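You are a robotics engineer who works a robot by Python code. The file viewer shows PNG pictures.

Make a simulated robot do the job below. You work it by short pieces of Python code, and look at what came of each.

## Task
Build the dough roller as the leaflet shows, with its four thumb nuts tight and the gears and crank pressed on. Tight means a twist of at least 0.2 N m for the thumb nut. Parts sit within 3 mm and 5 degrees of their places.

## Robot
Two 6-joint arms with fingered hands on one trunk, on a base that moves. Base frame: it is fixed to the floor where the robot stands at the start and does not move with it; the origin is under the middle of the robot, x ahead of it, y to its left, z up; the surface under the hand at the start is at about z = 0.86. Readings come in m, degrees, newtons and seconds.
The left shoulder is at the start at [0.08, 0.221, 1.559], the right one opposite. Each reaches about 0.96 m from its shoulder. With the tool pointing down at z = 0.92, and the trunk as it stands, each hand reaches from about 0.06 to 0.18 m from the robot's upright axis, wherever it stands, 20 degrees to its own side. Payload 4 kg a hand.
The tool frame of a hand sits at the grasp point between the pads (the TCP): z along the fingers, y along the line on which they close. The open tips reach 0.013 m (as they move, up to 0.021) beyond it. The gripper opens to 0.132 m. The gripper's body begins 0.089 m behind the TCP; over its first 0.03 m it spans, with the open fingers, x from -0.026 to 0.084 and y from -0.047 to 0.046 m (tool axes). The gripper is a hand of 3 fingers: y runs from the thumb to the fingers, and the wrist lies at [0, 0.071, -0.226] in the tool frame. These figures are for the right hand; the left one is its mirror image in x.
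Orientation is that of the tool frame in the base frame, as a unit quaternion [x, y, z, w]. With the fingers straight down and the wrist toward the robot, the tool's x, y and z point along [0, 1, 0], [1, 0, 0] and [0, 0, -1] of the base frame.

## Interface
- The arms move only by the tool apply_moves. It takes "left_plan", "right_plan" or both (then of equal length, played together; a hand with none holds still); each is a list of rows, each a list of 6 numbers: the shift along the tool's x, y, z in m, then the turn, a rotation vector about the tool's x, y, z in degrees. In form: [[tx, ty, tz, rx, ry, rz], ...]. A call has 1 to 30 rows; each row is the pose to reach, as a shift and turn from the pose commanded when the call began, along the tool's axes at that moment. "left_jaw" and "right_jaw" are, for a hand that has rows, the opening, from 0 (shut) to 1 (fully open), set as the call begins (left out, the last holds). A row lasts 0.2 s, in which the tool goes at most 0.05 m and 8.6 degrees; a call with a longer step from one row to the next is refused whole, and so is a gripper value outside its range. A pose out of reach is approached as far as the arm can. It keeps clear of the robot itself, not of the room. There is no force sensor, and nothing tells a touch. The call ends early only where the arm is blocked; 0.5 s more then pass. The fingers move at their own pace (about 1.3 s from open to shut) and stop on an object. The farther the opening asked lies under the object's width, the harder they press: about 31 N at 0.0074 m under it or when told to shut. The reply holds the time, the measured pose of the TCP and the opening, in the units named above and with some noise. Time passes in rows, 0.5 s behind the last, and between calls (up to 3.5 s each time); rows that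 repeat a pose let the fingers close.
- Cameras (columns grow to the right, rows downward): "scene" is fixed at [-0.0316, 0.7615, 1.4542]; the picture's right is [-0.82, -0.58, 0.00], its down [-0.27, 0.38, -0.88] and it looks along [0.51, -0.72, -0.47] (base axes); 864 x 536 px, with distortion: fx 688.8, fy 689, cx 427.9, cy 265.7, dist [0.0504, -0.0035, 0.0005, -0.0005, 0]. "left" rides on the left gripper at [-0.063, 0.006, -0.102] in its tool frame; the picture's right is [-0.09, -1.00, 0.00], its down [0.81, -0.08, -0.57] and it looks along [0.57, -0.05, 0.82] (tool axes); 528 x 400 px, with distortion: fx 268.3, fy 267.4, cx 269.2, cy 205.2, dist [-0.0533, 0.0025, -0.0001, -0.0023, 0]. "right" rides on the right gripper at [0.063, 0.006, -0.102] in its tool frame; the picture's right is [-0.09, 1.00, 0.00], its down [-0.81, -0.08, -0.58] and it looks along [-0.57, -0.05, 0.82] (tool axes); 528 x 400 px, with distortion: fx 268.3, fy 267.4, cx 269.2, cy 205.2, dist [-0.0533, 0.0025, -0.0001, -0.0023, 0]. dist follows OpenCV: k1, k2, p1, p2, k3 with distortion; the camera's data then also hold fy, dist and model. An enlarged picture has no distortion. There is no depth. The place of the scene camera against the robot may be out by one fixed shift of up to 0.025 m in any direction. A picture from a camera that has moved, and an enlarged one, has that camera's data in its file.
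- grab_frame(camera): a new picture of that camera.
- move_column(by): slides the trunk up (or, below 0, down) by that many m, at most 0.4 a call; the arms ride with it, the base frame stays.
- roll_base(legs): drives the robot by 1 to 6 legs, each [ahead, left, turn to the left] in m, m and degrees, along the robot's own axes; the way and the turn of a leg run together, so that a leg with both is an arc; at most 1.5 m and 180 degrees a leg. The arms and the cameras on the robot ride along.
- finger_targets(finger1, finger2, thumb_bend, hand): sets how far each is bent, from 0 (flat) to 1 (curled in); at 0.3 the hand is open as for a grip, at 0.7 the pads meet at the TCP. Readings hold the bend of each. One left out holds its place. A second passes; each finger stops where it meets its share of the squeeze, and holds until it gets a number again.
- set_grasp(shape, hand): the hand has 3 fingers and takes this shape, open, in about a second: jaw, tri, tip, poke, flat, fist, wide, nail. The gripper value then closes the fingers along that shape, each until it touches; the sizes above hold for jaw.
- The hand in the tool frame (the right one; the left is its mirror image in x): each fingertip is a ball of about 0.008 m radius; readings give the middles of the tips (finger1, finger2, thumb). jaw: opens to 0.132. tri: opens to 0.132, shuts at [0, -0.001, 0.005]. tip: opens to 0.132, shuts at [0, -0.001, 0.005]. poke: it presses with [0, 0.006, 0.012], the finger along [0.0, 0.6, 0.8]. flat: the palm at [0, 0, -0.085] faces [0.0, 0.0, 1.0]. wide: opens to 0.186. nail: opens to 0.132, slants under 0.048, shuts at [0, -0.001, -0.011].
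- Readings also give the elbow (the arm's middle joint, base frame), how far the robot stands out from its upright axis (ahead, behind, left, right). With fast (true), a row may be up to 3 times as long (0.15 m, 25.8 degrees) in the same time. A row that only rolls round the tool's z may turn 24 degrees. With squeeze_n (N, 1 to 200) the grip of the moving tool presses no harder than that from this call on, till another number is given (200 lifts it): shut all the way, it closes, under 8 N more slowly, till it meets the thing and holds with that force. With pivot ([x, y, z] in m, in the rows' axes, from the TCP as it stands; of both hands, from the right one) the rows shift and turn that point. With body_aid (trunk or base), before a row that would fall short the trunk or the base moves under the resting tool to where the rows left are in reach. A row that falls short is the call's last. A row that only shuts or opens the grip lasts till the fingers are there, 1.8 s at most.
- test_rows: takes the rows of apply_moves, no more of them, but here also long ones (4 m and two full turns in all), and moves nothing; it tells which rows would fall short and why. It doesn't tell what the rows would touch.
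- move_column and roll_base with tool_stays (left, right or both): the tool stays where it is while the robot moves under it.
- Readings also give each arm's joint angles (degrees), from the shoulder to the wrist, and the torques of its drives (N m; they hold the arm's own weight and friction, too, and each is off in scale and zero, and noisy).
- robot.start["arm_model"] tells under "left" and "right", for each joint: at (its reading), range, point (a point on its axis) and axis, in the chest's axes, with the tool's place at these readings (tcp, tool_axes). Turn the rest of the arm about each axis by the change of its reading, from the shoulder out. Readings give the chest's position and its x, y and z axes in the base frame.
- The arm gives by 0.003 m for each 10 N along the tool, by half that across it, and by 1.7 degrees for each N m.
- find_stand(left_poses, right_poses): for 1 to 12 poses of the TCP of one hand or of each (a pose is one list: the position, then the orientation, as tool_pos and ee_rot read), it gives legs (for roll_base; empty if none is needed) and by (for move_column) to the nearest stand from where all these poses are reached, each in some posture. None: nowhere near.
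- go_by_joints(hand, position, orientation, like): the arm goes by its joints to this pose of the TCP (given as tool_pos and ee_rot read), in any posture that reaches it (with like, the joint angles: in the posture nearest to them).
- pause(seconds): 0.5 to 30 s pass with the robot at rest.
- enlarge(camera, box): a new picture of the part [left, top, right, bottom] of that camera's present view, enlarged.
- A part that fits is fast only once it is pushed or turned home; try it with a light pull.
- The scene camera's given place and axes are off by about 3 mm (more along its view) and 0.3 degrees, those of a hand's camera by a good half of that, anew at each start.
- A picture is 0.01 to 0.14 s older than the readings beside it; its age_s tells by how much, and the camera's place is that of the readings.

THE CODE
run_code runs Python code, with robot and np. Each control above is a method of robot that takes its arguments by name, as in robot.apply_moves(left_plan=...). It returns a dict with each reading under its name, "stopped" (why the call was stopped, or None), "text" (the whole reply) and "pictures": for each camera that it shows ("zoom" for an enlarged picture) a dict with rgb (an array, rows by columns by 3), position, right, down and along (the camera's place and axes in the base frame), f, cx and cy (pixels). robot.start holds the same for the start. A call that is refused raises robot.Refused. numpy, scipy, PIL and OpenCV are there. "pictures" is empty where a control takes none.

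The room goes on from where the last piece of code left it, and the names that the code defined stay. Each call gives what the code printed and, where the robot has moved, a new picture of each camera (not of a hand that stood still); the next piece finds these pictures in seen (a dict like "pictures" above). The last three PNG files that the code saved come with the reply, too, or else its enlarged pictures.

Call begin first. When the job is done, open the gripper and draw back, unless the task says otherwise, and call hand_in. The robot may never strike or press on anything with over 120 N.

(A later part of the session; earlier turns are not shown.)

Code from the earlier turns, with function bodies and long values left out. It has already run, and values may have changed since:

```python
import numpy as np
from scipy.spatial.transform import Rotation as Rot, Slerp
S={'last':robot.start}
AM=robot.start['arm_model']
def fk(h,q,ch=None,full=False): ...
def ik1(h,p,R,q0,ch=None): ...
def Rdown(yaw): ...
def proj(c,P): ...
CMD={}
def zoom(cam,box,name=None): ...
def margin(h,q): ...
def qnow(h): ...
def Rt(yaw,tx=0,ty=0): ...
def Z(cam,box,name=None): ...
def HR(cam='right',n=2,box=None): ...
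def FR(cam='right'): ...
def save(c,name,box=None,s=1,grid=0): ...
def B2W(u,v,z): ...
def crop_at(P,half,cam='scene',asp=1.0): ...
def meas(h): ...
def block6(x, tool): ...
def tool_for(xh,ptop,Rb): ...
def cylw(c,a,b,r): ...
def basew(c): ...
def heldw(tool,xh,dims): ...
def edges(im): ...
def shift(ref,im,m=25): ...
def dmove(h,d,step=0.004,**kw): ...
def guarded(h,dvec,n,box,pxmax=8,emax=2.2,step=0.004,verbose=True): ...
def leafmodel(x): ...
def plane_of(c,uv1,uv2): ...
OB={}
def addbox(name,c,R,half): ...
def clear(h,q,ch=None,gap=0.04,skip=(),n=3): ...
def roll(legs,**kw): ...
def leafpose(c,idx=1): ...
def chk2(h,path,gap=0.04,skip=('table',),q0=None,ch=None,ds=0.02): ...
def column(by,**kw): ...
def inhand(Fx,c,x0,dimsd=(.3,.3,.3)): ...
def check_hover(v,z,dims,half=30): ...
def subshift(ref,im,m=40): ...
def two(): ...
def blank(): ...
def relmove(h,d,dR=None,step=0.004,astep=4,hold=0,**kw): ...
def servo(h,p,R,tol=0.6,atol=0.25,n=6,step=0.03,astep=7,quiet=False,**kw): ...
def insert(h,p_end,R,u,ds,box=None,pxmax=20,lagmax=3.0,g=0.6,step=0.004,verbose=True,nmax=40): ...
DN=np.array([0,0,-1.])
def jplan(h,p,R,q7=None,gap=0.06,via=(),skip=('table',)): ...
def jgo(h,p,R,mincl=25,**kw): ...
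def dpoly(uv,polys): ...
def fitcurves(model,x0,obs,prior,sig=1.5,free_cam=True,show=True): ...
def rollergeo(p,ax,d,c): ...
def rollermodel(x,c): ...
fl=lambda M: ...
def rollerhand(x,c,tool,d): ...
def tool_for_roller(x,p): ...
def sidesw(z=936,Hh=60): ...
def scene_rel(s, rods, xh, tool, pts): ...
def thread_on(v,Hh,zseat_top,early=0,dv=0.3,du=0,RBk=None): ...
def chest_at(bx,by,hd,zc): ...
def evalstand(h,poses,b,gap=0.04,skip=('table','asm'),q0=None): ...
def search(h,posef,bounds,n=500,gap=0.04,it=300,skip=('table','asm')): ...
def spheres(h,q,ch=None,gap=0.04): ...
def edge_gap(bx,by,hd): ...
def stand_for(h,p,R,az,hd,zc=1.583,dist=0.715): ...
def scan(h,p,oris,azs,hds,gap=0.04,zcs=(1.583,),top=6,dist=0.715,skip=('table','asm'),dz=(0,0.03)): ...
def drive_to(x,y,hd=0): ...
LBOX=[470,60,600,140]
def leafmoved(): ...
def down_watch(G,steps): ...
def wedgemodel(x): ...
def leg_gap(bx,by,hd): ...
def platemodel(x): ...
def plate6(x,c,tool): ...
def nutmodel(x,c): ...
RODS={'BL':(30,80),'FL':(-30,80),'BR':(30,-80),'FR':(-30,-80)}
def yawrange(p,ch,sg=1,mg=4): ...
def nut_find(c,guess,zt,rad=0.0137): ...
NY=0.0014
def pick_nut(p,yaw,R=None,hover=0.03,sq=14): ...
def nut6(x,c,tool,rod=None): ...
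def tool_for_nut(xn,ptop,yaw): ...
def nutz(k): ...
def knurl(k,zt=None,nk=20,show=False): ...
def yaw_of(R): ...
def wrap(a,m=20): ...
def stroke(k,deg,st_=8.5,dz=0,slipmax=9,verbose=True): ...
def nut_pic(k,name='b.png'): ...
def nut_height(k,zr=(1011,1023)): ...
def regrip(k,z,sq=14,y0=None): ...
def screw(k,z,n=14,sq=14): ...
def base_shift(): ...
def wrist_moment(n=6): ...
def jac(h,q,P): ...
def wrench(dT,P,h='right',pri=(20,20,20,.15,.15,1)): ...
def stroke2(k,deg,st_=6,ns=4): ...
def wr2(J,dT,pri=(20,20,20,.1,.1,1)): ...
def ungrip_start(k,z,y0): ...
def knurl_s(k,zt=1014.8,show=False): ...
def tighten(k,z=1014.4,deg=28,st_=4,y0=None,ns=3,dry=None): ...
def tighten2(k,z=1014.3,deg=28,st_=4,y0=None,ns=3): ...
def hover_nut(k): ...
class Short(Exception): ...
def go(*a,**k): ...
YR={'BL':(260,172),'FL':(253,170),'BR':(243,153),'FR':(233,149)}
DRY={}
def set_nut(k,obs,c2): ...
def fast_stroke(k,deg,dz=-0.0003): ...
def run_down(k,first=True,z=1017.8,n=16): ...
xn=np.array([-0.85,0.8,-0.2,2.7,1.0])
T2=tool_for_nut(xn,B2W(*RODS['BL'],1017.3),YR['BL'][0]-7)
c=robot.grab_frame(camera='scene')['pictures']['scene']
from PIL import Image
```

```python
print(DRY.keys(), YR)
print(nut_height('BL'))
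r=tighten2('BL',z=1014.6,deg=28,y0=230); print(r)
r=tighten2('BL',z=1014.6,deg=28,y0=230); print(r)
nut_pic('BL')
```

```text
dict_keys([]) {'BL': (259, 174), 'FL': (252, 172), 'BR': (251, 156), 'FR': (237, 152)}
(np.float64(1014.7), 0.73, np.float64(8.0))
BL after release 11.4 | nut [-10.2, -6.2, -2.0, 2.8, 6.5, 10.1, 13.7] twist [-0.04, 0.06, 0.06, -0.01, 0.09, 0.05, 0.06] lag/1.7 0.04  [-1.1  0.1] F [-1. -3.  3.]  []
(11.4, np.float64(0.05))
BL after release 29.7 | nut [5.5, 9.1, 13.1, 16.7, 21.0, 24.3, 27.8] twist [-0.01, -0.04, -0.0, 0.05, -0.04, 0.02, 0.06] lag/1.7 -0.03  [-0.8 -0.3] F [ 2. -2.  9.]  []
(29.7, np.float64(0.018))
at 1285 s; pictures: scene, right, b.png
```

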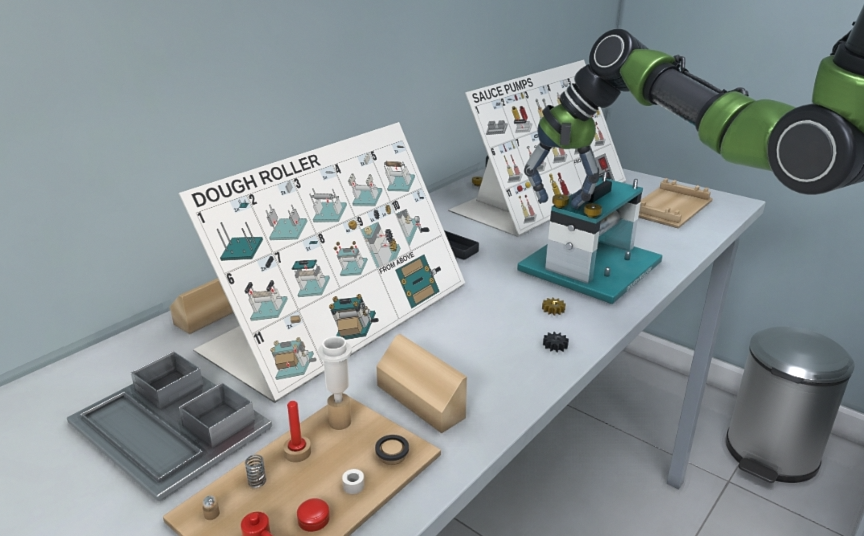

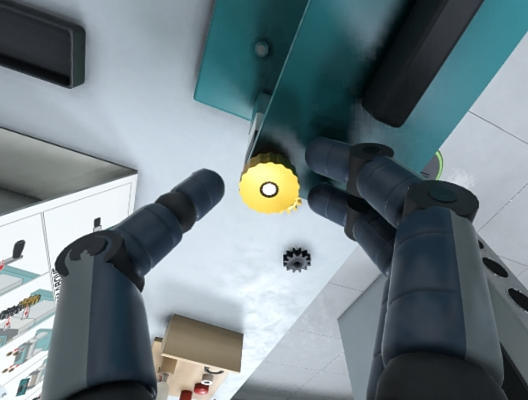

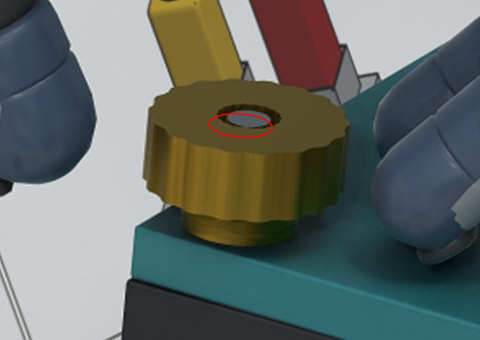

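```python
for i in range(6):
    r=tighten2('BL',z=1014.5,deg=28,y0=230); print(r, nut_height('BL'))
    if r[1]>0.2: break
nut_pic('BL')
```

```text
BL after release 17.0 | nut [9.6, 13.7, 17.9] twist [-0.04, 0.08, 0.05] lag/1.7 0.05  [-4.3 -2.5] F [ 0. -3.  3.]  []
(17.0, np.float64(0.05)) (np.float64(1014.6), 0.88, np.float64(8.0))
BL after release 12.8 | nut [-0.5, 1.0, 3.6, 8.5] twist [0.02, 0.08, 0.1, 0.07] lag/1.7 -0.07  [-5.2 -0.5] F [-1. -3.  8.]  []
(12.8, np.float64(0.085)) (np.float64(1014.6), 0.88, np.float64(8.0))
BL after release 29.9 | nut [6.3, 9.3, 12.9, 16.5, 20.5, 24.1, 26.9] twist [-0.02, 0.12, 0.07, -0.0, 0.08, 0.01, 0.12] lag/1.7 0.02  [-0.1 -0.4] F [ 1. -1.  3.]  []
(29.9, np.float64(0.05600000000000001)) (np.float64(1014.6), 0.87, np.float64(8.0))
BL after release 16.2 | nut [-5.3, -1.4, 2.9, 7.2, 11.3, 15.0, 19.6] twist [0.07, 0.08, 0.1, 0.01, 0.07, -0.02, 0.08] lag/1.7 0.15  [-3.5 -0.2] F [-1. -2.  3.]  []
(16.2, np.float64(0.048)) (np.float64(1014.6), 0.87, np.float64(7.0))
BL after release 27.7 | nut [0.5, 4.1, 7.7, 11.0, 14.4, 17.6, 20.6] twist [0.05, 0.06, 0.01, 0.02, 0.09, 0.03, 0.06] lag/1.7 -0.09  [ 0.2 -0.2] F [-2. -2.  4.]  []
(27.7, np.float64(0.041999999999999996)) (np.float64(1014.5), 0.87, np.float64(8.0))
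BL after release 29.0 | nut [8.5, 12.1, 16.2, 20.6, 26.5, 30.1, 33.4] twist [-0.01, 0.0, 0.09, 0.02, 0.02, 0.06, 0.17] lag/1.7 0.13  [-0.1  0.3] F [1. 3. 5.]  []
(29.0, np.float64(0.072)) (np.float64(1014.5), 0.84, np.float64(8.0))
at 1395 s; pictures: scene, b.png
```

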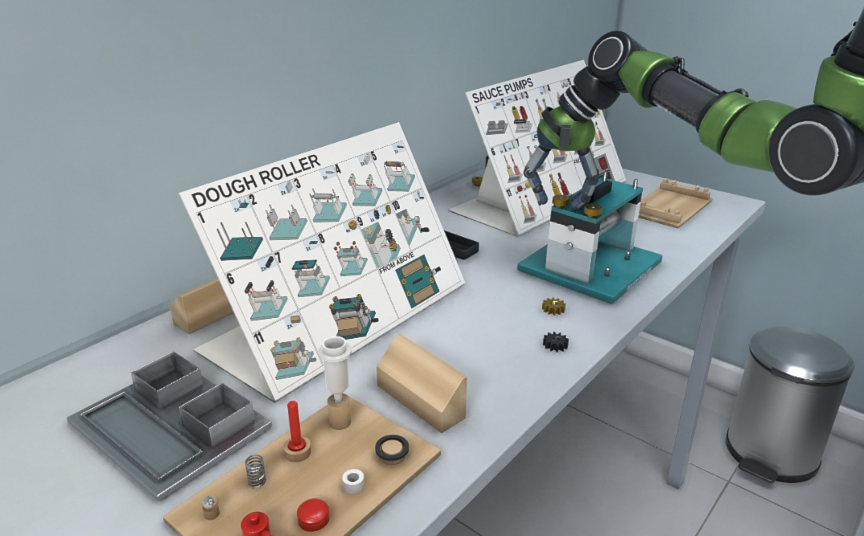

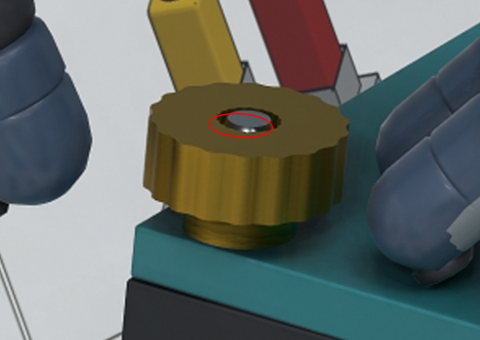

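```python
for i in range(6):
    r=tighten2('BL',z=1014.3,deg=28,y0=230); print(r, nut_height('BL'))
    if r[1]>0.2: break
nut_pic('BL')
```

```text
BL after release 24.6 | nut [10.4, 15.3, 20.0, 23.4, 25.3, 26.5, 31.9] twist [-0.02, 0.03, 0.02, -0.01, 0.03, 0.05, 0.07] lag/1.7 0.07  [-3.1 -0.1] F [ 2. -3.  1.]  []
(24.6, np.float64(0.032)) (np.float64(1014.4), 0.85, np.float64(7.0))
BL after release 28.5 | nut [1.4, 4.9, 8.9, 13.2, 16.8, 19.2, 22.2] twist [-0.01, 0.1, 0.04, 0.04, 0.01, 0.02, 0.02] lag/1.7 -0.02  [0.8 0.5] F [ 3. -3.  8.]  []
(28.5, np.float64(0.026000000000000002)) (np.float64(1014.4), 0.82, np.float64(7.0))
BL after release 20.3 | nut [-3.2, -0.5, 3.3, 6.1, 8.4, 10.9, 14.7] twist [-0.01, 0.1, 0.17, 0.11, 0.11, 0.1, 0.1] lag/1.7 0.02  [-1.5  0.4] F [1. 4. 5.]  []
(20.3, np.float64(0.118)) (np.float64(1014.3), 0.79, np.float64(7.0))
BL after release 7.7 | nut [-2.5, 1.3, 5.4, 9.3] twist [-0.02, 0.06, 0.04, 0.07] lag/1.7 0.22  [-4.5 -1.1] F [-3.  1.  2.]  []
(7.7, np.float64(0.05500000000000001)) (np.float64(1014.3), 0.78, np.float64(8.0))
BL after release 18.2 | nut [10.1, 13.0, 16.3, 19.7] twist [0.03, 0.12, 0.06, 0.16] lag/1.7 0.12  [-5.1  0.7] F [-9. -4.  1.]  []
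(18.2, np.float64(0.11)) (np.float64(1014.3), 0.78, np.float64(7.0))
BL after release 22.5 | nut [3.0, 7.1, 10.8, 14.7, 18.6, 21.9, 25.5] twist [0.05, 0.11, 0.15, 0.09, 0.11, 0.13, 0.11] lag/1.7 0.24  [-1.8 -0.2] F [-3. -1.  1.]  []
(22.5, np.float64(0.118)) (np.float64(1014.2), 0.76, np.float64(8.0))
at 1511 s; pictures: scene, b.png
```

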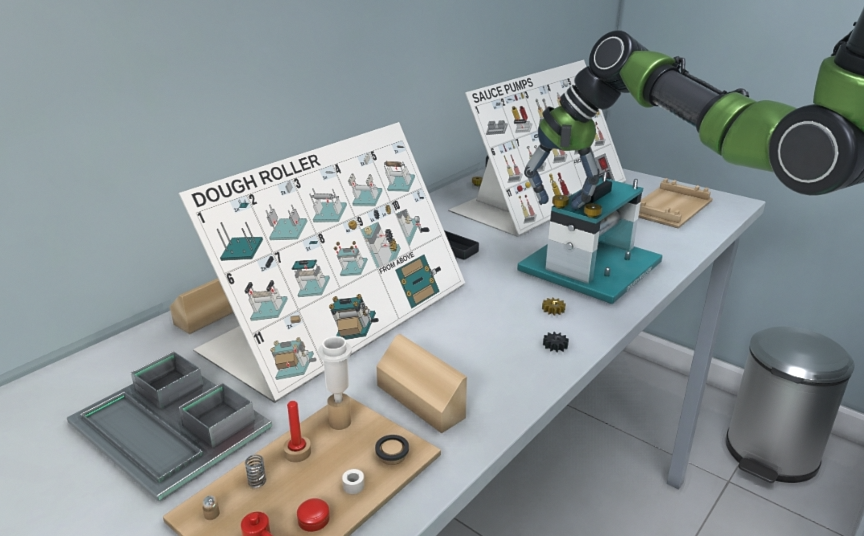

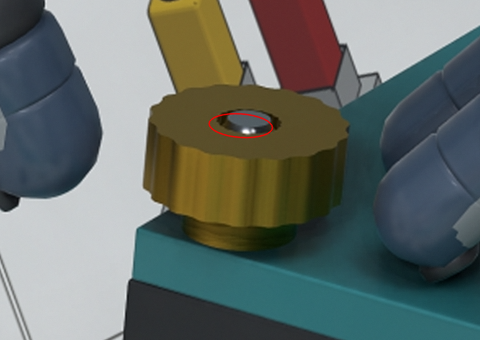

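```python
for i in range(5):
    r=tighten2('BL',z=1014.1,deg=28,y0=230); print(r, nut_height('BL'))
    if r[1]>0.24: break
nut_pic('BL')
```

```text
BL after release 21.2 | nut [1.9, 5.1, 8.7, 12.1, 16.1, 20.1, 23.7] twist [0.04, 0.14, 0.14, 0.13, 0.2, 0.16, 0.21] lag/1.7 0.15  [ 0.6 -0.5] F [-1.  1.  6.]  []
(21.2, np.float64(0.16799999999999998)) (np.float64(1014.2), 0.72, np.float64(7.0))
BL after release 35.4 | nut [1.8, 4.1, 7.8, 11.3, 15.7, 19.3, 26.4] twist [0.08, 0.15, 0.25, 0.2, 0.16, 0.2, 0.04] lag/1.7 0.23  [-1.7 -0. ] F [3. 0. 5.]  []
(35.4, np.float64(0.17)) (np.float64(1014.2), 0.67, np.float64(7.0))
BL after release 15.8 | nut [3.5, -0.4, 1.0, 3.9, 5.3, 8.4, 10.8] twist [0.14, 0.28, 0.33, 0.26, 0.25, 0.32, 0.36] lag/1.7 0.44  [-1.6 -0.5] F [-2.  3.  2.]  []
(15.8, np.float64(0.304)) (np.float64(1014.2), 0.62, np.float64(7.0))
at 1577 s; pictures: scene, b.png
```

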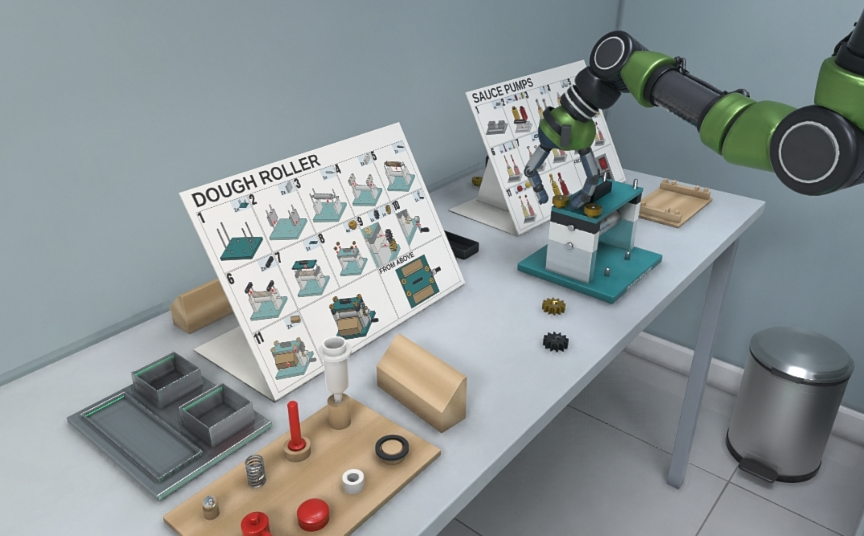

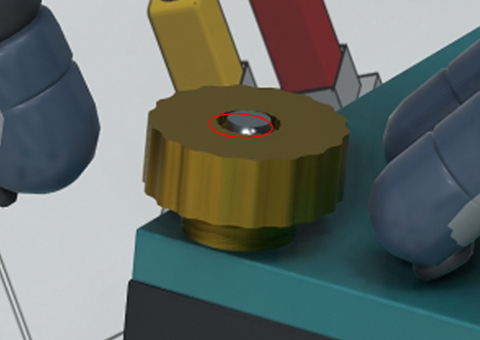

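```python
for i in range(3):
    r=tighten2('BL',z=1014.1,deg=28,y0=230); print(r, nut_height('BL'))
print(base_shift())
nut_pic('BL')
```

```text
BL after release 6.3 | nut [3.3, 5.3, 6.8, 9.9] twist [0.22, 0.22, 0.33, 0.35] lag/1.7 0.31  [-4.5 -1.2] F [-2. -2.  5.]  []
(6.3, np.float64(0.33999999999999997)) (np.float64(1014.2), 0.61, np.float64(7.0))
BL after release 12.7 | nut [2.9, 4.9, 7.0, 8.5, 7.2, 8.9, 13.7] twist [0.08, 0.26, 0.36, 0.37, 0.33, 0.32, 0.44] lag/1.7 0.41  [ 0.7 -1. ] F [-4. -3.  2.]  []
(12.7, np.float64(0.364)) (np.float64(1014.2), 0.57, np.float64(7.0))
BL after release 0.8 | nut [-4.9, -2.3, 0.4, 1.7, 3.8, -0.4] twist [-0.01, 0.17, 0.28, 0.22, 0.37, 0.11] lag/1.7 0.11  [-4.5 -0.5] F [-2.  8.  6.]  []
(0.8, np.float64(0.245)) (np.float64(1014.2), 0.57, np.float64(7.0))
[[0.800000011920929, 0.10000000149011612], [0.10000000149011612, -0.10000000149011612], [0.4000000059604645, 0.5]]
at 1633 s; pictures: scene, right, b.png
```

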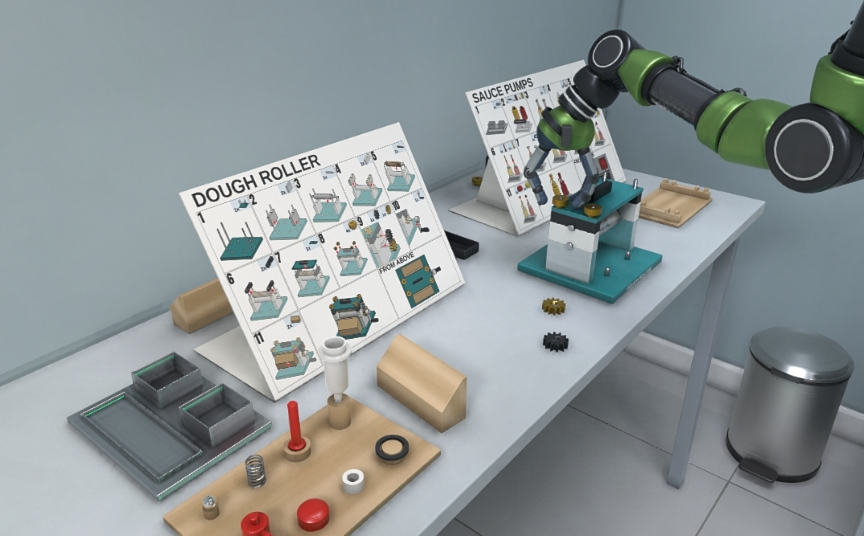

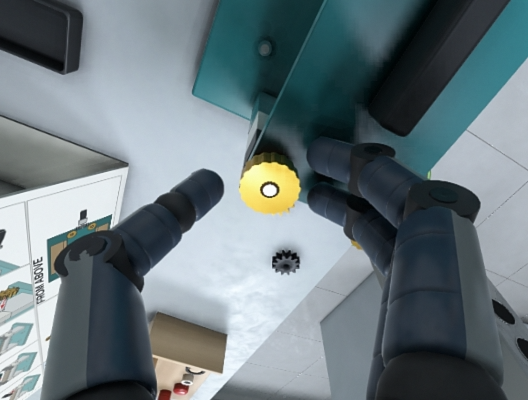

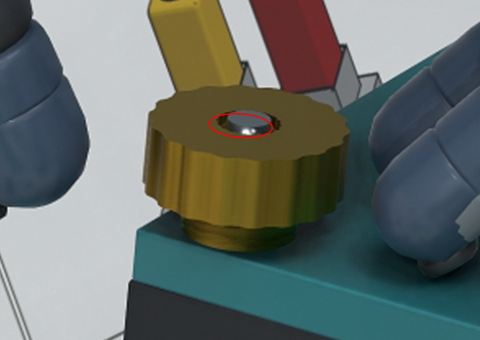

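```python
CMD['right']=meas('right')
relmove('right',[0,0,0.06],step=0.02)
blank()
```

```text
at 1634 s; pictures: scene, right, z.png
```

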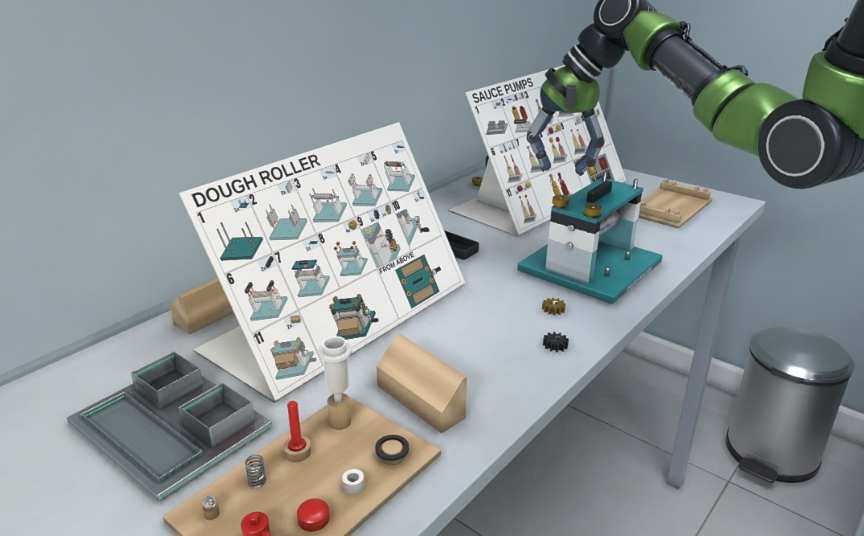

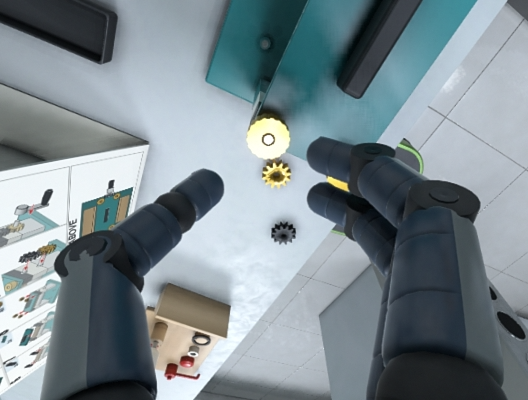

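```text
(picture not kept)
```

```python
for k,(c,R,hf) in OB.items(): print(k,c.round(3),Rot.from_matrix(R).as_euler('ZYX',degrees=True).round(1),hf.round(3))
print(S['last'].keys())
s=crop_at(np.array([0.792,-0.19,0.87]),50); save(s,'a.png')
```

```text
leaf1 [0.619 0.076 0.993] [-5. 30.  0.] [0.003 0.21  0.15 ]
stand1 [0.692 0.07  0.93 ] [ -5. -25.   0.] [0.003 0.13  0.09 ]
leaf2 [ 0.585 -0.572  0.993] [-8.4 30.   0. ] [0.003 0.21  0.15 ]
stand2 [ 0.658 -0.583  0.93 ] [ -8.4 -25.    0. ] [0.003 0.13  0.09 ]
wall [ 1.301 -0.919  1.2  ] [-4.8  0.   0. ] [0.5 3.  2. ]
table [0.565 0.147 0.839] [-4.8  0.   0. ] [0.305 1.    0.02 ]
bottle [ 0.79 -0.04  0.94] [0. 0. 0.] [0.035 0.035 0.08 ]
asm [ 0.373 -0.314  0.947] [-4.7  0.   0. ] [0.044 0.094 0.071]
plate [ 0.373 -0.314  0.868] [-4.7  0.   0. ] [0.095 0.1   0.008]
btray [ 0.652 -0.218  0.87 ] [0. 0. 0.] [0.08  0.026 0.011]
mtray [0.692 0.357 0.88 ] [-5.  0.  0.] [0.04  0.04  0.021]
wedge2 [0.811 0.184 0.889] [-3.9  0.   0. ] [0.022 0.064 0.03 ]
wedge1 [0.39  0.175 0.894] [-5.  0.  0.] [0.068 0.025 0.035]
pumpkit [0.44 0.29 0.93] [-5.  0.  0.] [0.03  0.03  0.075]
dict_keys(['stopped', 'text', 'time_s', 'left_tool_pos', 'left_ee_rot', 'left_finger_gap', 'left_shape', 'left_bend', 'left_fingertips', 'left_joint angles', 'left_joint torques', 'left_elbow', 'right_tool_pos', 'right_ee_rot', 'right_finger_gap', 'right_shape', 'right_bend', 'right_fingertips', 'right_joint angles', 'right_joint torques', 'right_elbow', "right joints allow a turn about the tool's z of", 'trunk travel left (down, up)', 'robot x, y, heading', 'stands out', 'chest position', 'chest axes', 'pictures'])
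at 1634 s; pictures: a.png
```

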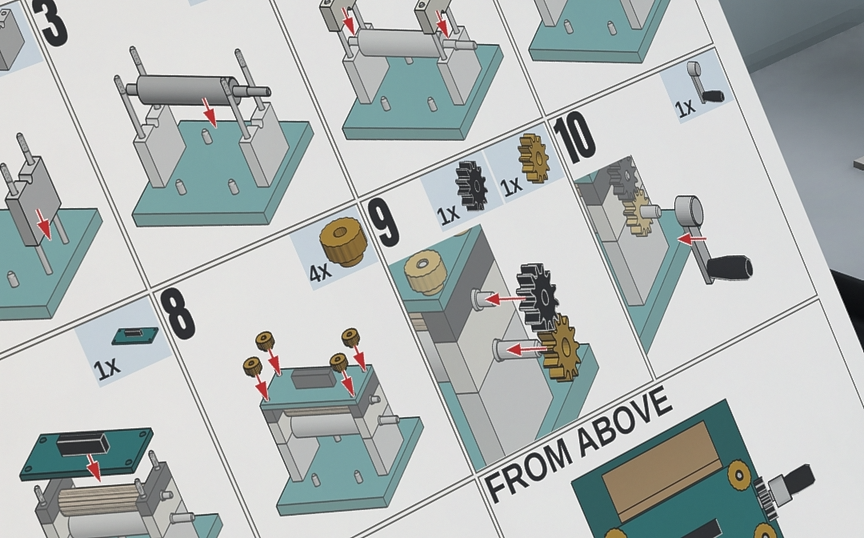

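```python
import time
t=time.time()
pN3=np.array([0.792,-0.19,0.876])
oris=[(y,tx,ty) for y in (-130,-110,-90,-70,70,90,110,130) for tx in (-8,0,8) for ty in (-8,0,8)]
o3=scan('right',pN3,oris,[-20,0,15,30],[0],gap=0.04,top=15,dist=0.70)
print(time.time()-t)
blank()
```

```text
22 (110, -8, -8) 30 [ 0.218 -0.203  0.     1.583] edge 0.052 [(22, 'leaf1', 'cone'), (30, 'wall', 'box')] [-30.  30.   0.  37. -36. -69. -64.]
22 (130, -8, -8) 15 [ 0.161 -0.095  0.     1.583] edge 0.119 [(22, 'leaf1', 'cone'), (22, 'wall', 'fing')] [-15.  30.   0.  37. -34. -50. -95.]
22 (130, -8, -8) 30 [ 0.212 -0.22   0.     1.583] edge 0.057 [(22, 'wall', 'fing'), (23, 'btray', 'fing')] [-30.  30.   0.  37. -36. -58. -81.]
17 (90, -8, -8) 30 [ 0.23  -0.19   0.     1.583] edge 0.042 [(17, 'leaf1', 'cone'), (34, 'wall', 'box')] [-30.  30.   0.  37. -32. -79. -48.]
16 (90, -8, 0) 15 [ 0.209 -0.066  0.     1.583] edge 0.073 [(16, 'wall', 'box'), (22, 'leaf1', 'tube')] [-15.  30.   0.  37. -32. -78. -65.]
16 (130, -8, 0) 15 [ 0.184 -0.075  0.     1.583] edge 0.098 [(16, 'leaf1', 'cone'), (16, 'wall', 'box')] [-15.  30.   0.  37. -35. -57. -98.]
16 (130, -8, 0) 30 [ 0.235 -0.2    0.     1.583] edge 0.035 [(16, 'wall', 'box'), (25, 'btray', 'fing')] [-30.  30.   0.  37. -35. -65. -86.]
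15 (70, -8, 0) 15 [ 0.222 -0.068  0.     1.583] edge 0.06 [(15, 'wall', 'wrist'), (29, 'leaf1', 'tube')] [-15.  30.   0.  37. -26. -87. -49.]
14 (110, -8, 0) 15 [ 0.195 -0.068  0.     1.583] edge 0.086 [(14, 'wall', 'box'), (18, 'leaf1', 'tube')] [-15.  30.   0.  37. -35. -68. -81.]
13 (-130, 8, 8) -20 [0.153 0.141 0.    1.583] edge 0.146 [(13, 'btray', 'fing'), (16, 'wall', 'cam')] [ 20.  28.   0.  37.  56. -54.  76.]
13 (-130, 8, 8) 0 [ 0.123 -0.029  0.     1.583] edge 0.161 [(13, 'btray', 'fing'), (16, 'wall', 'cam')] [  0.  28.   0.  37.  55. -39.  90.]
13 (-130, 8, 8) 15 [ 0.14  -0.158  0.     1.583] edge 0.134 [(13, 'btray', 'fing'), (16, 'wall', 'cam')] [-15.  28.   0.  37.  48. -28. 105.]
13 (-130, 8, 8) 30 [ 0.19  -0.278  0.     1.583] edge 0.074 [(13, 'btray', 'fing'), (16, 'wall', 'cam')] [-30.  28.   0.  37.  31. -19. 131.]
12 (70, -8, 0) 0 [0.204 0.066 0.    1.583] edge 0.089 [(12, 'leaf1', 'tube'), (18, 'wall', 'wrist')] [  0.  30.   0.  37. -30. -80. -61.]
11 (70, -8, 0) -20 [0.235 0.243 0.    1.583] edge 0.072 [(11, 'leaf1', 'tube'), (21, 'wall', 'wrist')] [ 20.  30.   0.  37. -34. -71. -77.]
12.389344930648804
at 1634 s; pictures: z.png
```

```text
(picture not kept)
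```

```python
t=time.time()
oris=[(y,tx,ty) for y in (80,95,110,125,140) for tx in (-5,0) for ty in (-12,-8,-4,0)]
o3=scan('right',pN3,oris,[10,20,30,40,50],[0,15,30],gap=0.04,top=15,dist=0.71)
print(time.time()-t)
blank()
```

```text
28 (80, -5, -4) 30 [ 0.19  -0.21  15.     1.583] edge 0.052 [(28, 'wall', 'box'), (30, 'leaf1', 'tube')] [-15.  35.   0.  28. -29. -85. -41.]
25 (125, -5, -4) 40 [ 0.162 -0.347 30.     1.583] edge 0.039 [(25, 'leaf1', 'cone'), (25, 'wall', 'fing')] [-10.  35.   0.  28. -39. -68. -67.]
24 (110, -5, -4) 40 [ 0.172 -0.337 30.     1.583] edge 0.03 [(24, 'leaf1', 'cone'), (24, 'wall', 'box')] [-10.  35.   0.  28. -35. -76. -56.]
21 (95, -5, -4) 30 [ 0.23  -0.186  0.     1.583] edge 0.042 [(21, 'leaf1', 'cone'), (25, 'wall', 'box')] [-30.  35.   0.  28. -34. -78. -52.]
19 (80, -5, -4) 20 [ 0.205 -0.098  0.     1.583] edge 0.074 [(19, 'leaf1', 'tube'), (28, 'wall', 'box')] [-20.  35.   0.  28. -32. -80. -48.]
19 (80, -5, 0) 10 [ 0.197 -0.012  0.     1.583] edge 0.09 [(19, 'leaf1', 'tube'), (19, 'wall', 'box')] [-10.  35.   0.  28. -34. -78. -59.]
19 (80, -5, 0) 20 [ 0.22  -0.101  0.     1.583] edge 0.059 [(19, 'wall', 'box'), (29, 'leaf1', 'tube')] [-20.  35.   0.  28. -30. -83. -51.]
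19 (80, 0, -4) 30 [ 0.198 -0.188 15.     1.583] edge 0.046 [(19, 'leaf1', 'tube'), (27, 'wall', 'box')] [-15.  34.   0.  28. -32. -88. -40.]
18 (80, -5, 0) 30 [ 0.205 -0.213 15.     1.583] edge 0.036 [(18, 'wall', 'wrist'), (42, 'leaf1', 'tube')] [-15.  35.   0.  28. -26. -87. -43.]
18 (95, 0, 0) 30 [ 0.194 -0.19  15.     1.583] edge 0.049 [(18, 'leaf1', 'tube'), (18, 'wall', 'box')] [-15.  34.   0.  28. -36. -83. -54.]
18 (110, -5, -8) 40 [ 0.203 -0.301 15.     1.583] edge 0.031 [(18, 'leaf1', 'cone'), (32, 'wall', 'box')] [-25.  34.   0.  28. -37. -73. -53.]
18 (125, -5, 0) 30 [ 0.221 -0.193  0.     1.583] edge 0.05 [(18, 'leaf1', 'cone'), (19, 'wall', 'box')] [-30.  35.   0.  28. -39. -65. -78.]
17 (80, 0, 0) 20 [ 0.228 -0.08   0.     1.583] edge 0.052 [(17, 'wall', 'wrist'), (19, 'leaf1', 'tube')] [-20.  34.   0.  28. -34. -86. -50.]
17 (95, -5, -8) 40 [ 0.169 -0.331 30.     1.583] edge 0.034 [(17, 'leaf1', 'cone'), (34, 'wall', 'box')] [-10.  34.   0.  28. -33. -80. -42.]
17 (125, -5, -8) 30 [ 0.197 -0.211  0.     1.583] edge 0.073 [(18, 'leaf1', 'cone'), (26, 'btray', 'fing')] [-30.  35.   0.  28. -41. -59. -72.]
8.013028383255005
at 1634 s; pictures: z.png
```

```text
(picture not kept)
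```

```python
for bx,by in [(0.205,-0.11),(0.215,-0.11),(0.215,-0.14),(0.22,-0.16),(0.21,-0.16)]:
    for o in [(80,-5,-2),(80,-5,-4),(75,-4,-3),(85,-4,-3)]:
        b=(bx,by,0,1.581); r=evalstand('right',[(pN3+[0,0,z],Rt(*o)) for z in (0,0.03)],b,q0=[-20,35,0,28,-32,-80,-48])
        if r: print(bx,by,o,r[0],round(edge_gap(bx,by,0),3),clear('right',r[1][0][2],chest_at(*b),0.04,('table','asm'),2),r[1][0][2].round(0))
print(qnow('right'))
CMD['right']=meas('right'); relmove('right',[0,0,0.10],step=0.04)
ok=jgo('right',np.array([0.42,-0.25,1.22]),Rdown(80),q7=-110,via=[[50,15,0,115,10,-85,60],[40,10,0,120,-20,-85,-60]])
print(ok,qnow('right'),meas('right')[0])
blank()
```

```text
0.205 -0.11 (80, -5, -2) 23 0.073 [(23, 'wall', 'box'), (33, 'leaf1', 'tube')] [-21.  42.   0.  14. -32. -76. -46.]
0.205 -0.11 (80, -5, -4) 21 0.073 [(21, 'leaf1', 'tube'), (28, 'wall', 'box')] [-21.  36.   0.  26. -32. -80. -47.]
0.205 -0.11 (85, -4, -3) 20 0.073 [(20, 'leaf1', 'tube'), (24, 'wall', 'box')] [-21.  37.   0.  24. -34. -79. -51.]
0.215 -0.11 (80, -5, -2) 23 0.063 [(23, 'wall', 'box'), (24, 'leaf1', 'tube')] [-21.  35.   0.  28. -31. -83. -49.]
0.215 -0.11 (80, -5, -4) 17 0.063 [(17, 'leaf1', 'tube'), (28, 'wall', 'box')] [-21.  32.   0.  33. -32. -83. -49.]
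0.215 -0.11 (75, -4, -3) 25 0.063 [(25, 'leaf1', 'tube'), (25, 'wall', 'wrist')] [-21.  37.   0.  24. -30. -83. -43.]
0.215 -0.11 (85, -4, -3) 16 0.063 [(16, 'leaf1', 'tube'), (24, 'wall', 'box')] [-22.  33.   0.  32. -33. -82. -52.]
0.215 -0.14 (80, -5, -4) 26 0.061 [(26, 'leaf1', 'tube'), (28, 'wall', 'box')] [-24.  38.   0.  23. -31. -81. -44.]
0.215 -0.14 (85, -4, -3) 24 0.061 [(24, 'wall', 'box'), (25, 'leaf1', 'tube')] [-25.  39.   0.  21. -33. -79. -47.]
0.22 -0.16 (80, -5, -4) 28 0.054 [(28, 'wall', 'box'), (32, 'leaf1', 'tube')] [-27.  42.   0.  14. -30. -78. -40.]
[ 25.9   3.8   0.  108.2  30.3 -85.3 133.7]
no ik
not moved
False [ 26.   10.    0.  118.5  30.6 -99.5 141.9] [ 0.4116 -0.2362  1.1748]
at 1635 s; pictures: scene, right, z.png
```

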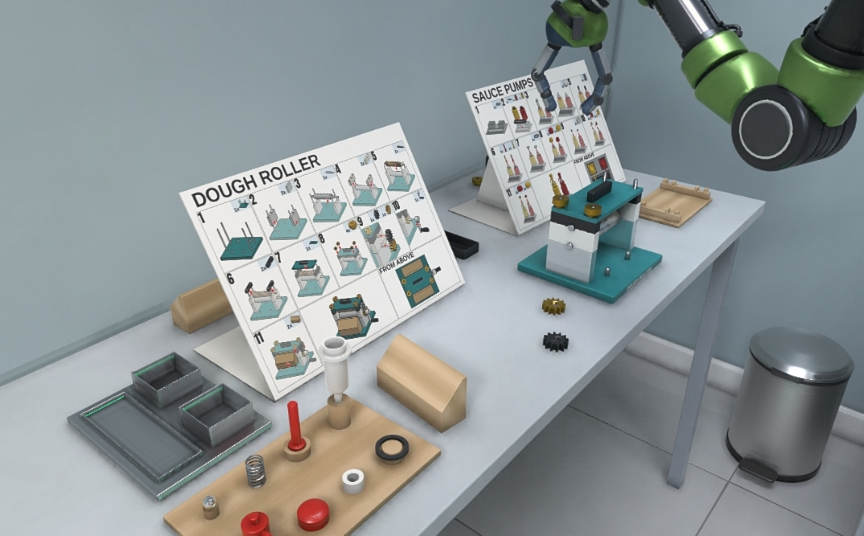

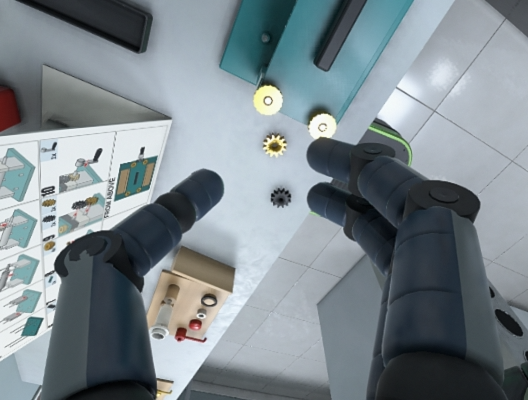

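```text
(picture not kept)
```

```python
print(np.array(AM['right']['range']))
ch2=chest_at(0.215,-0.14,0,1.581)
for p,o in [((0.66,-0.24,1.20),(80,-5,-25)),((0.68,-0.24,1.20),(80,-5,-30)),((0.70,-0.24,1.18),(80,-5,-25)),((0.72,-0.24,1.15),(80,-5,-20))]:
    q,e=ik1('right',np.array(p),Rt(*o),[-20,20,0,100,-25,-85,-60],ch2); print(p,o,q.round(0),round(e,1),round(margin('right',q)),clear('right',q,ch2),fk('right',q)[0].round(3))
blank()
```

```text
[[-107.  107.]
 [ -66.  124.]
 [   0.    0.]
 [   2.  147.]
 [-164.  164.]
 [-115.  115.]
 [-172.  172.]]
(0.66, -0.24, 1.2) (80, -5, -25) [ -33.   -5.    0.  133.  -50. -115.  -71.] 32.7 0 [(91, 'leaf1', 'fing'), (106, 'leaf2', 'fing'), (126, 'asm', 'elbow')] [0.357 0.015 1.191]
(0.68, -0.24, 1.2) (80, -5, -30) [ -33.   -2.    0.  130.  -53. -115.  -69.] 19.8 0 [(89, 'leaf1', 'fing'), (109, 'leaf2', 'fing'), (127, 'asm', 'elbow')] [0.376 0.018 1.195]
(0.7, -0.24, 1.18) (80, -5, -25) [ -30.    1.    0.  124.  -49. -115.  -71.] 20.3 0 [(78, 'leaf1', 'fing'), (99, 'leaf2', 'fing'), (129, 'asm', 'elbow')] [0.395 0.019 1.175]
(0.72, -0.24, 1.15) (80, -5, -20) [ -27.    5.    0.  116.  -46. -115.  -71.] 17.3 0 [(70, 'leaf1', 'fing'), (85, 'leaf2', 'fing'), (112, 'wall', 'tip')] [0.415 0.02  1.145]
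at 1635 s; pictures: z.png
```

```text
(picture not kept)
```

```python
def sweep(h,q,b0,b1,gap=0.04,n=12,skip=('table',)):
    b0,b1=np.array(b0,float),np.array(b1,float)
    return min(clear(h,q,chest_at(*(b0+(b1-b0)*t),1.581),gap,skip)[0] for t in np.linspace(0,1,n))
for p,o in [((0.70,-0.29,1.08),(80,-5,-15)),((0.70,-0.29,1.08),(80,-5,-25)),((0.70,-0.29,1.09),(80,-5,-30)),((0.72,-0.29,1.08),(80,-5,-30))]:
    q,e=ik1('right',np.array(p),Rt(*o),[-20,20,0,100,-25,-85,-60],ch2); print(p,o,q.round(0),round(e,1),round(margin('right',q)),fk('right',q)[0].round(3),sweep('right',q,(-0.09,0.119,0.9),(-0.09,-0.14,0)),sweep('right',q,(-0.09,-0.14,0),(0.215,-0.14,0)))
blank()
```

```text
(0.7, -0.29, 1.08) (80, -5, -15) [ -20.    1.    0.  111.  -41. -113.  -72.] 0.0 2 [ 0.393 -0.027  1.081] (47, 'asm', 'tip') (23, 'leaf2', 'fing')
(0.7, -0.29, 1.08) (80, -5, -25) [ -23.   -4.    0.  114.  -44. -106.  -64.] 0.0 9 [ 0.393 -0.027  1.081] (47, 'asm', 'tip') (24, 'leaf2', 'fing')
(0.7, -0.29, 1.09) (80, -5, -30) [ -25.   -6.    0.  117.  -47. -104.  -60.] 0.0 11 [ 0.393 -0.027  1.091] (56, 'asm', 'tip') (26, 'leaf2', 'fing')
(0.72, -0.29, 1.08) (80, -5, -30) [ -24.   -4.    0.  113.  -46. -102.  -60.] 0.0 13 [ 0.413 -0.027  1.081] (46, 'asm', 'tip') (25, 'leaf2', 'fing')
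at 1635 s; pictures: z.png
```

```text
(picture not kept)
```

```python
q,e=ik1('right',np.array((0.70,-0.265,1.09)),Rt(80,-5,-30),[-20,20,0,100,-25,-85,-60],ch2)
print(q,sweep('right',q,(-0.09,0.119,0.9),(-0.09,-0.14,0)),sweep('right',q,(-0.09,-0.14,0),(0.215,-0.14,0)))
P,Q=fk('right',q)
ok=jgo('right',P,Rot.from_matrix(Q),q7=-60,via=[[30,15,0,115,10,-85,60],[10,10,0,120,-20,-85,-30]])
print(ok,qnow('right'),meas('right')[0])
if ok: drive_to(-0.09,-0.14,0)
blank()
```

```text
[ -28.6947   -4.4035    0.      115.1057  -47.3552 -106.6947  -57.7433] (56, 'asm', 'tip') (50, 'leaf2', 'fing')
q1 [ -29.   -4.    0.  115.  -47. -107.  -58.] margin 8 clear (147, 'asm', 'tip') range [ 0.4  -0.43  1.09] [ 0.58 -0.    1.32] 39
True [ -29.    -4.2    0.   114.8  -47.7 -106.6  -57.6] [0.3975 0.0008 1.0887]
edge 0.365 leg 0.36
None [] [-0.09, -0.138, 0.5] [0.58, 0.29, 0.462, 0.321] [-0.09, -0.1392, 1.5802]
at 1648 s; pictures: scene, right, left, z.png
```

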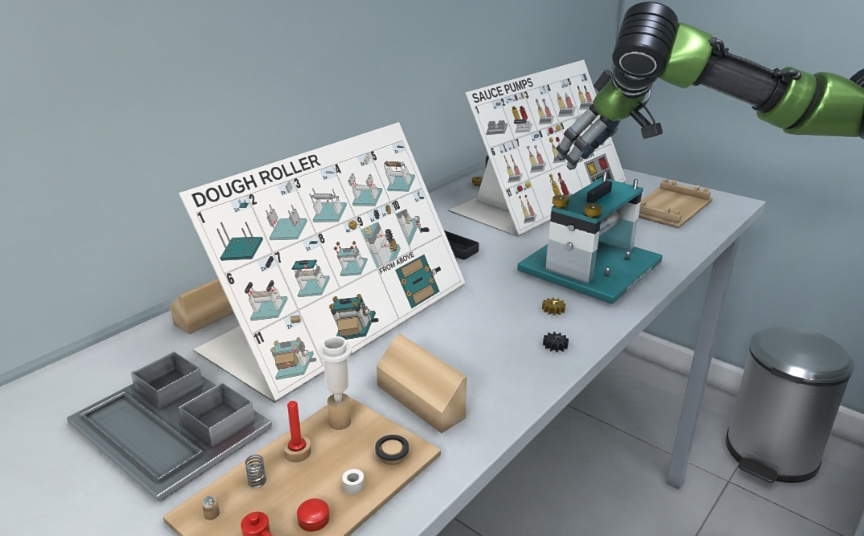

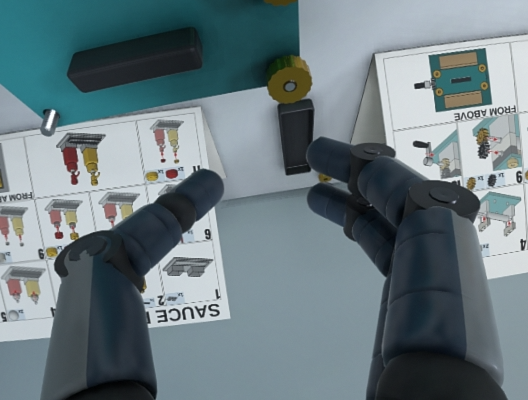

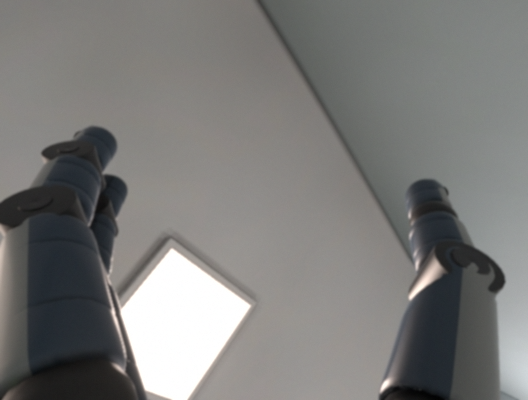

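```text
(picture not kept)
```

```python
print(S['last']['left_tool_pos'],S['last']['left_elbow'])
drive_to(0.215,-0.14,0)
print(meas('right')[0],clear('right',qnow('right')))
c=HR('right',2,[0,0,528,400]) if False else None
c=Z('right',[230,40,430,190],'a.png'); print(proj(c,pN3))
```

```text
[0.4205, 0.248, 2.1196] [0.3044, 0.2606, 1.6707]
edge 0.061 leg 0.36
None [] [0.2131, -0.1393, 0.6] [0.578, 0.29, 0.466, 0.317] [0.2148, -0.1358, 1.5806]
[ 0.7015 -0.2586  1.0888] [(57, 'leaf1', 'fing'), (57, 'leaf2', 'fing'), (126, 'asm', 'elbow')]
[[241.3601  16.7869]]
at 1651 s; pictures: scene, right, left, a.png
```

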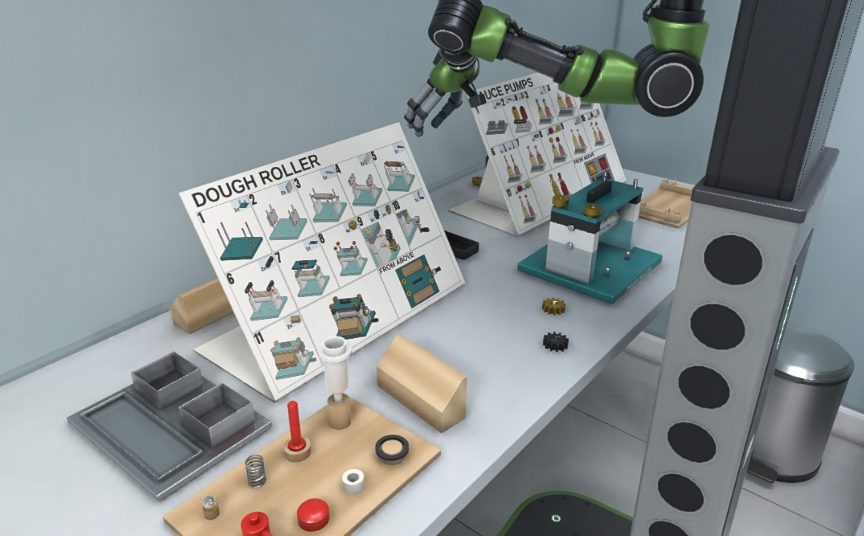

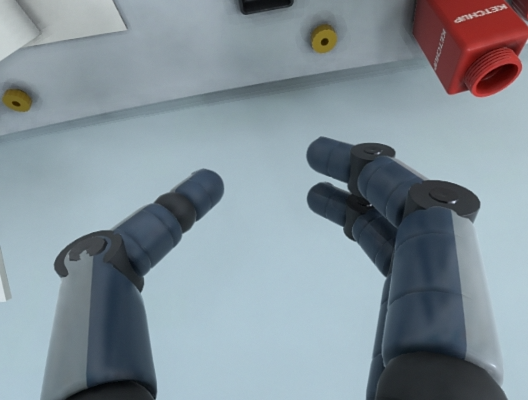

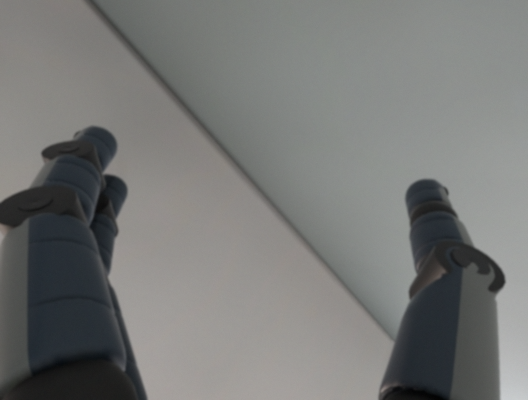

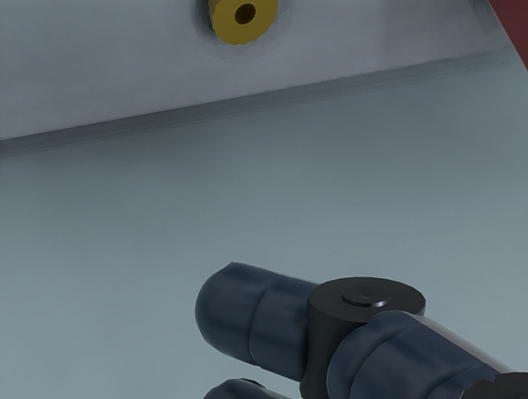

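```python
cA=FR('right') if 'FR' in globals() and callable(FR) else None
c=Z('right',[290,10,360,70]); p3,v,vis=nut_find(c,pN3,0.8755); print(p3,v)
c=Z('right',[0,70,70,130]); p4,v,vis=nut_find(c,np.array([0.763,-0.551,0]),0.8755); print(p4,v)
G3=(np.r_[p3[:2],0.876]-Rt(80,-5,-4).apply([0,NY,0]),Rt(80,-5,-4)); print(NY)
path=[(np.array([0.75,-0.25,1.0]),Rt(80,-5,-15)),(np.array([0.775,-0.22,0.95]),Rt(80,-5,-8)),(G3[0]+[0,0,0.035],G3[1]),G3]
print(chk2('right',path,gap=0.04,skip=('table',)))
blank()
```

```text
[ 0.7915 -0.1885  0.8755] 0.75900185
[ 0.761  -0.5504  0.8755] 0.73719764
0.0014
   [ 0.75 -0.25  1.  ] q [ -22.    9.    0.   88.  -38. -103.  -60.] err 0.0 margin 9 clear (57, 'leaf1', 'fing')
   [ 0.775 -0.22   0.95 ] q [-22.  19.   0.  67. -33. -99. -56.] err 0.0 margin 13 clear (44, 'leaf1', 'cone')
   [ 0.791 -0.19   0.911] q [-24.  31.   0.  42. -30. -91. -50.] err 0.0 margin 18 clear (28, 'wall', 'box')
   [ 0.791 -0.19   0.876] q [-24.  38.   0.  21. -31. -80. -44.] err 0.0 margin 19 clear (26, 'leaf1', 'tube')
(np.float64(7.265829279188357e-10), 26, array([-23.5833,  38.4859,   0.    ,  21.1717, -30.9524, -79.8867, -43.5914]))
at 1651 s; pictures: z.png
```

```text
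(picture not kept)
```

```python
print(LBOX)
LBOX1=[330,110,470,210]; L1REF=zoom('scene',LBOX1)['rgb']
CMD['right']=meas('right'); go('right',path[:2],jaw=0.27,step=0.025)
cB=FR('right'); save(cB,'a.png')
go('right',path[2],step=0.015); servo('right',*path[2],n=2)
c=Z('right',[200,80,330,200]); p3b,v,vis=nut_find(c,p3,0.8755); print(p3b,v); Image.fromarray(vis[::2,::2]).save('c.png')
```

```text
[470, 60, 600, 140]
right at [ 0.7767 -0.2209  0.9508] err mm [ 1.7 -0.9  0.8] deg [0.1 0.  0.2] gap 0.0353 q [-22.3, 18.6, 0.0, 68.3, -33.5, -99.5, -56.7]
right at [ 0.7943 -0.1901  0.9117] err mm [ 3.  -0.2  0.8] deg [-0.3 -0.   0.2] gap 0.0353 q [-23.9, 29.5, 0.0, 44.7, -30.7, -92.4, -50.8]
right at [ 0.7924 -0.1908  0.9103] off [ 1.2 -0.9 -0.6] 0.57 n 2 gap 0.0353 q [-23.9, 29.5, 0.0, 44.2, -30.6, -92.4, -50.2]
[ 0.792  -0.1881  0.8755] 0.73788935
at 1657 s; pictures: scene, right, a.png, c.png
```

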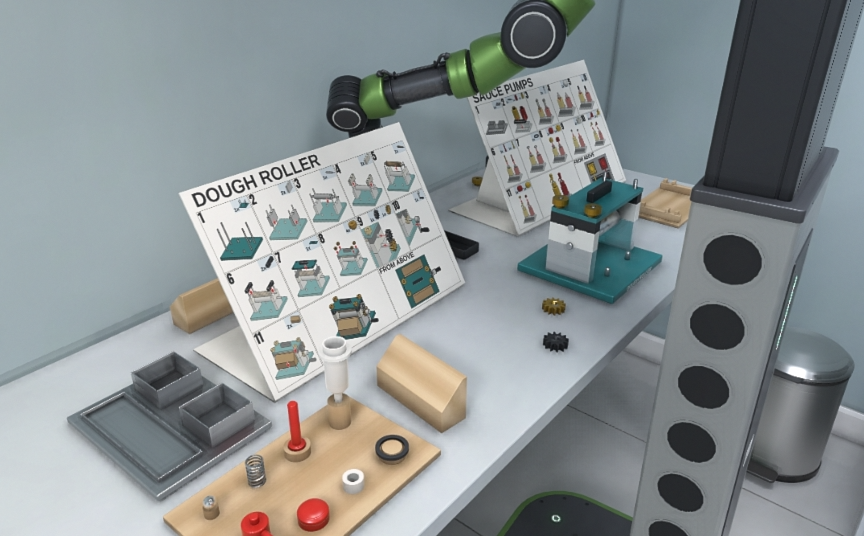

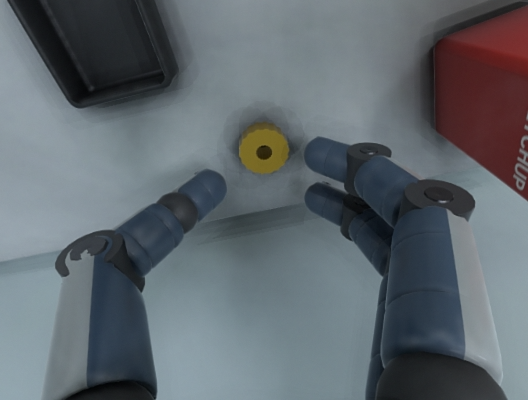

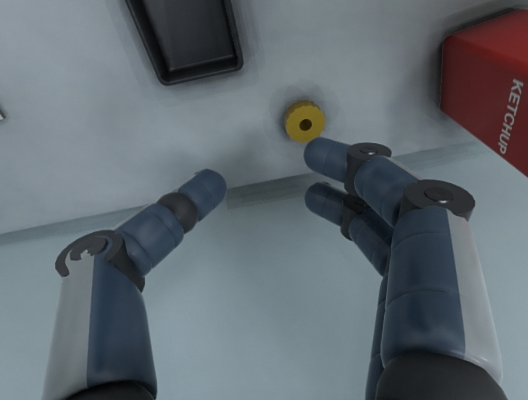

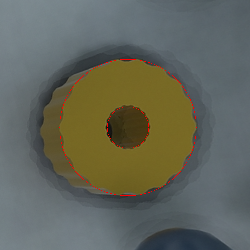

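```python
R3=Rt(80,-3.5,-4); G3=(np.r_[p3b[:2],0.8765]-R3.apply([0,NY,0])+R3.apply([0,0,-0.005])*[1,1,0],R3)
e,cl,q=chk2('right',[(G3[0]+[0,0,0.03],R3),G3],gap=0.036)
if e<0.5 and cl>15:
    servo('right',G3[0]+[0,0,0.025],R3,n=2)
    ok=insert('right',G3[0],R3,DN,0.005,verbose=True,lagmax=4,step=0.005)
    print(shift(L1REF[150:],zoom('scene',LBOX1)['rgb'][150:],12))
    c=Z('right',[200,120,340,240],'a.png')
```

```text
[ 0.791 -0.19   0.906] q [-24.  32.   0.  39. -31. -91. -49.] err 0.0 margin 24 clear (28, 'wall', 'box')
   [ 0.791 -0.19   0.876] q [-24.  40.   0.  18. -32. -80. -42.] err 0.0 margin 16 clear (25, 'leaf1', 'tube')
right at [ 0.7899 -0.1891  0.9012] off [-1.5  0.6 -0.2] 0.43 n 2 gap 0.0353 q [-24.4, 30.9, 0.0, 40.3, -31.2, -90.7, -49.0]
  rem 19.4 lat [0.8 0.1 0. ] lag -0.4 slip (0, 0) [16.92, 6.28]
  rem 14.4 lat [-0.2  1.1  0. ] lag -0.4 slip (0, 0) [15.93, 5.63]
  rem 10.5 lat [-0. -1.  0.] lag 0.7 slip (0, 0) [16.98, 5.55]
  rem 4.0 lat [ 0.8 -0.3  0. ] lag -0.8 slip (0, 0) [17.35, 5.51]
  rem 0.4 lat [-0.3  0.9  0. ] lag -0.1 slip (0, 0) [16.77, 5.97]
(0, 0, 0.99)
at 1663 s; pictures: scene, right, a.png
```

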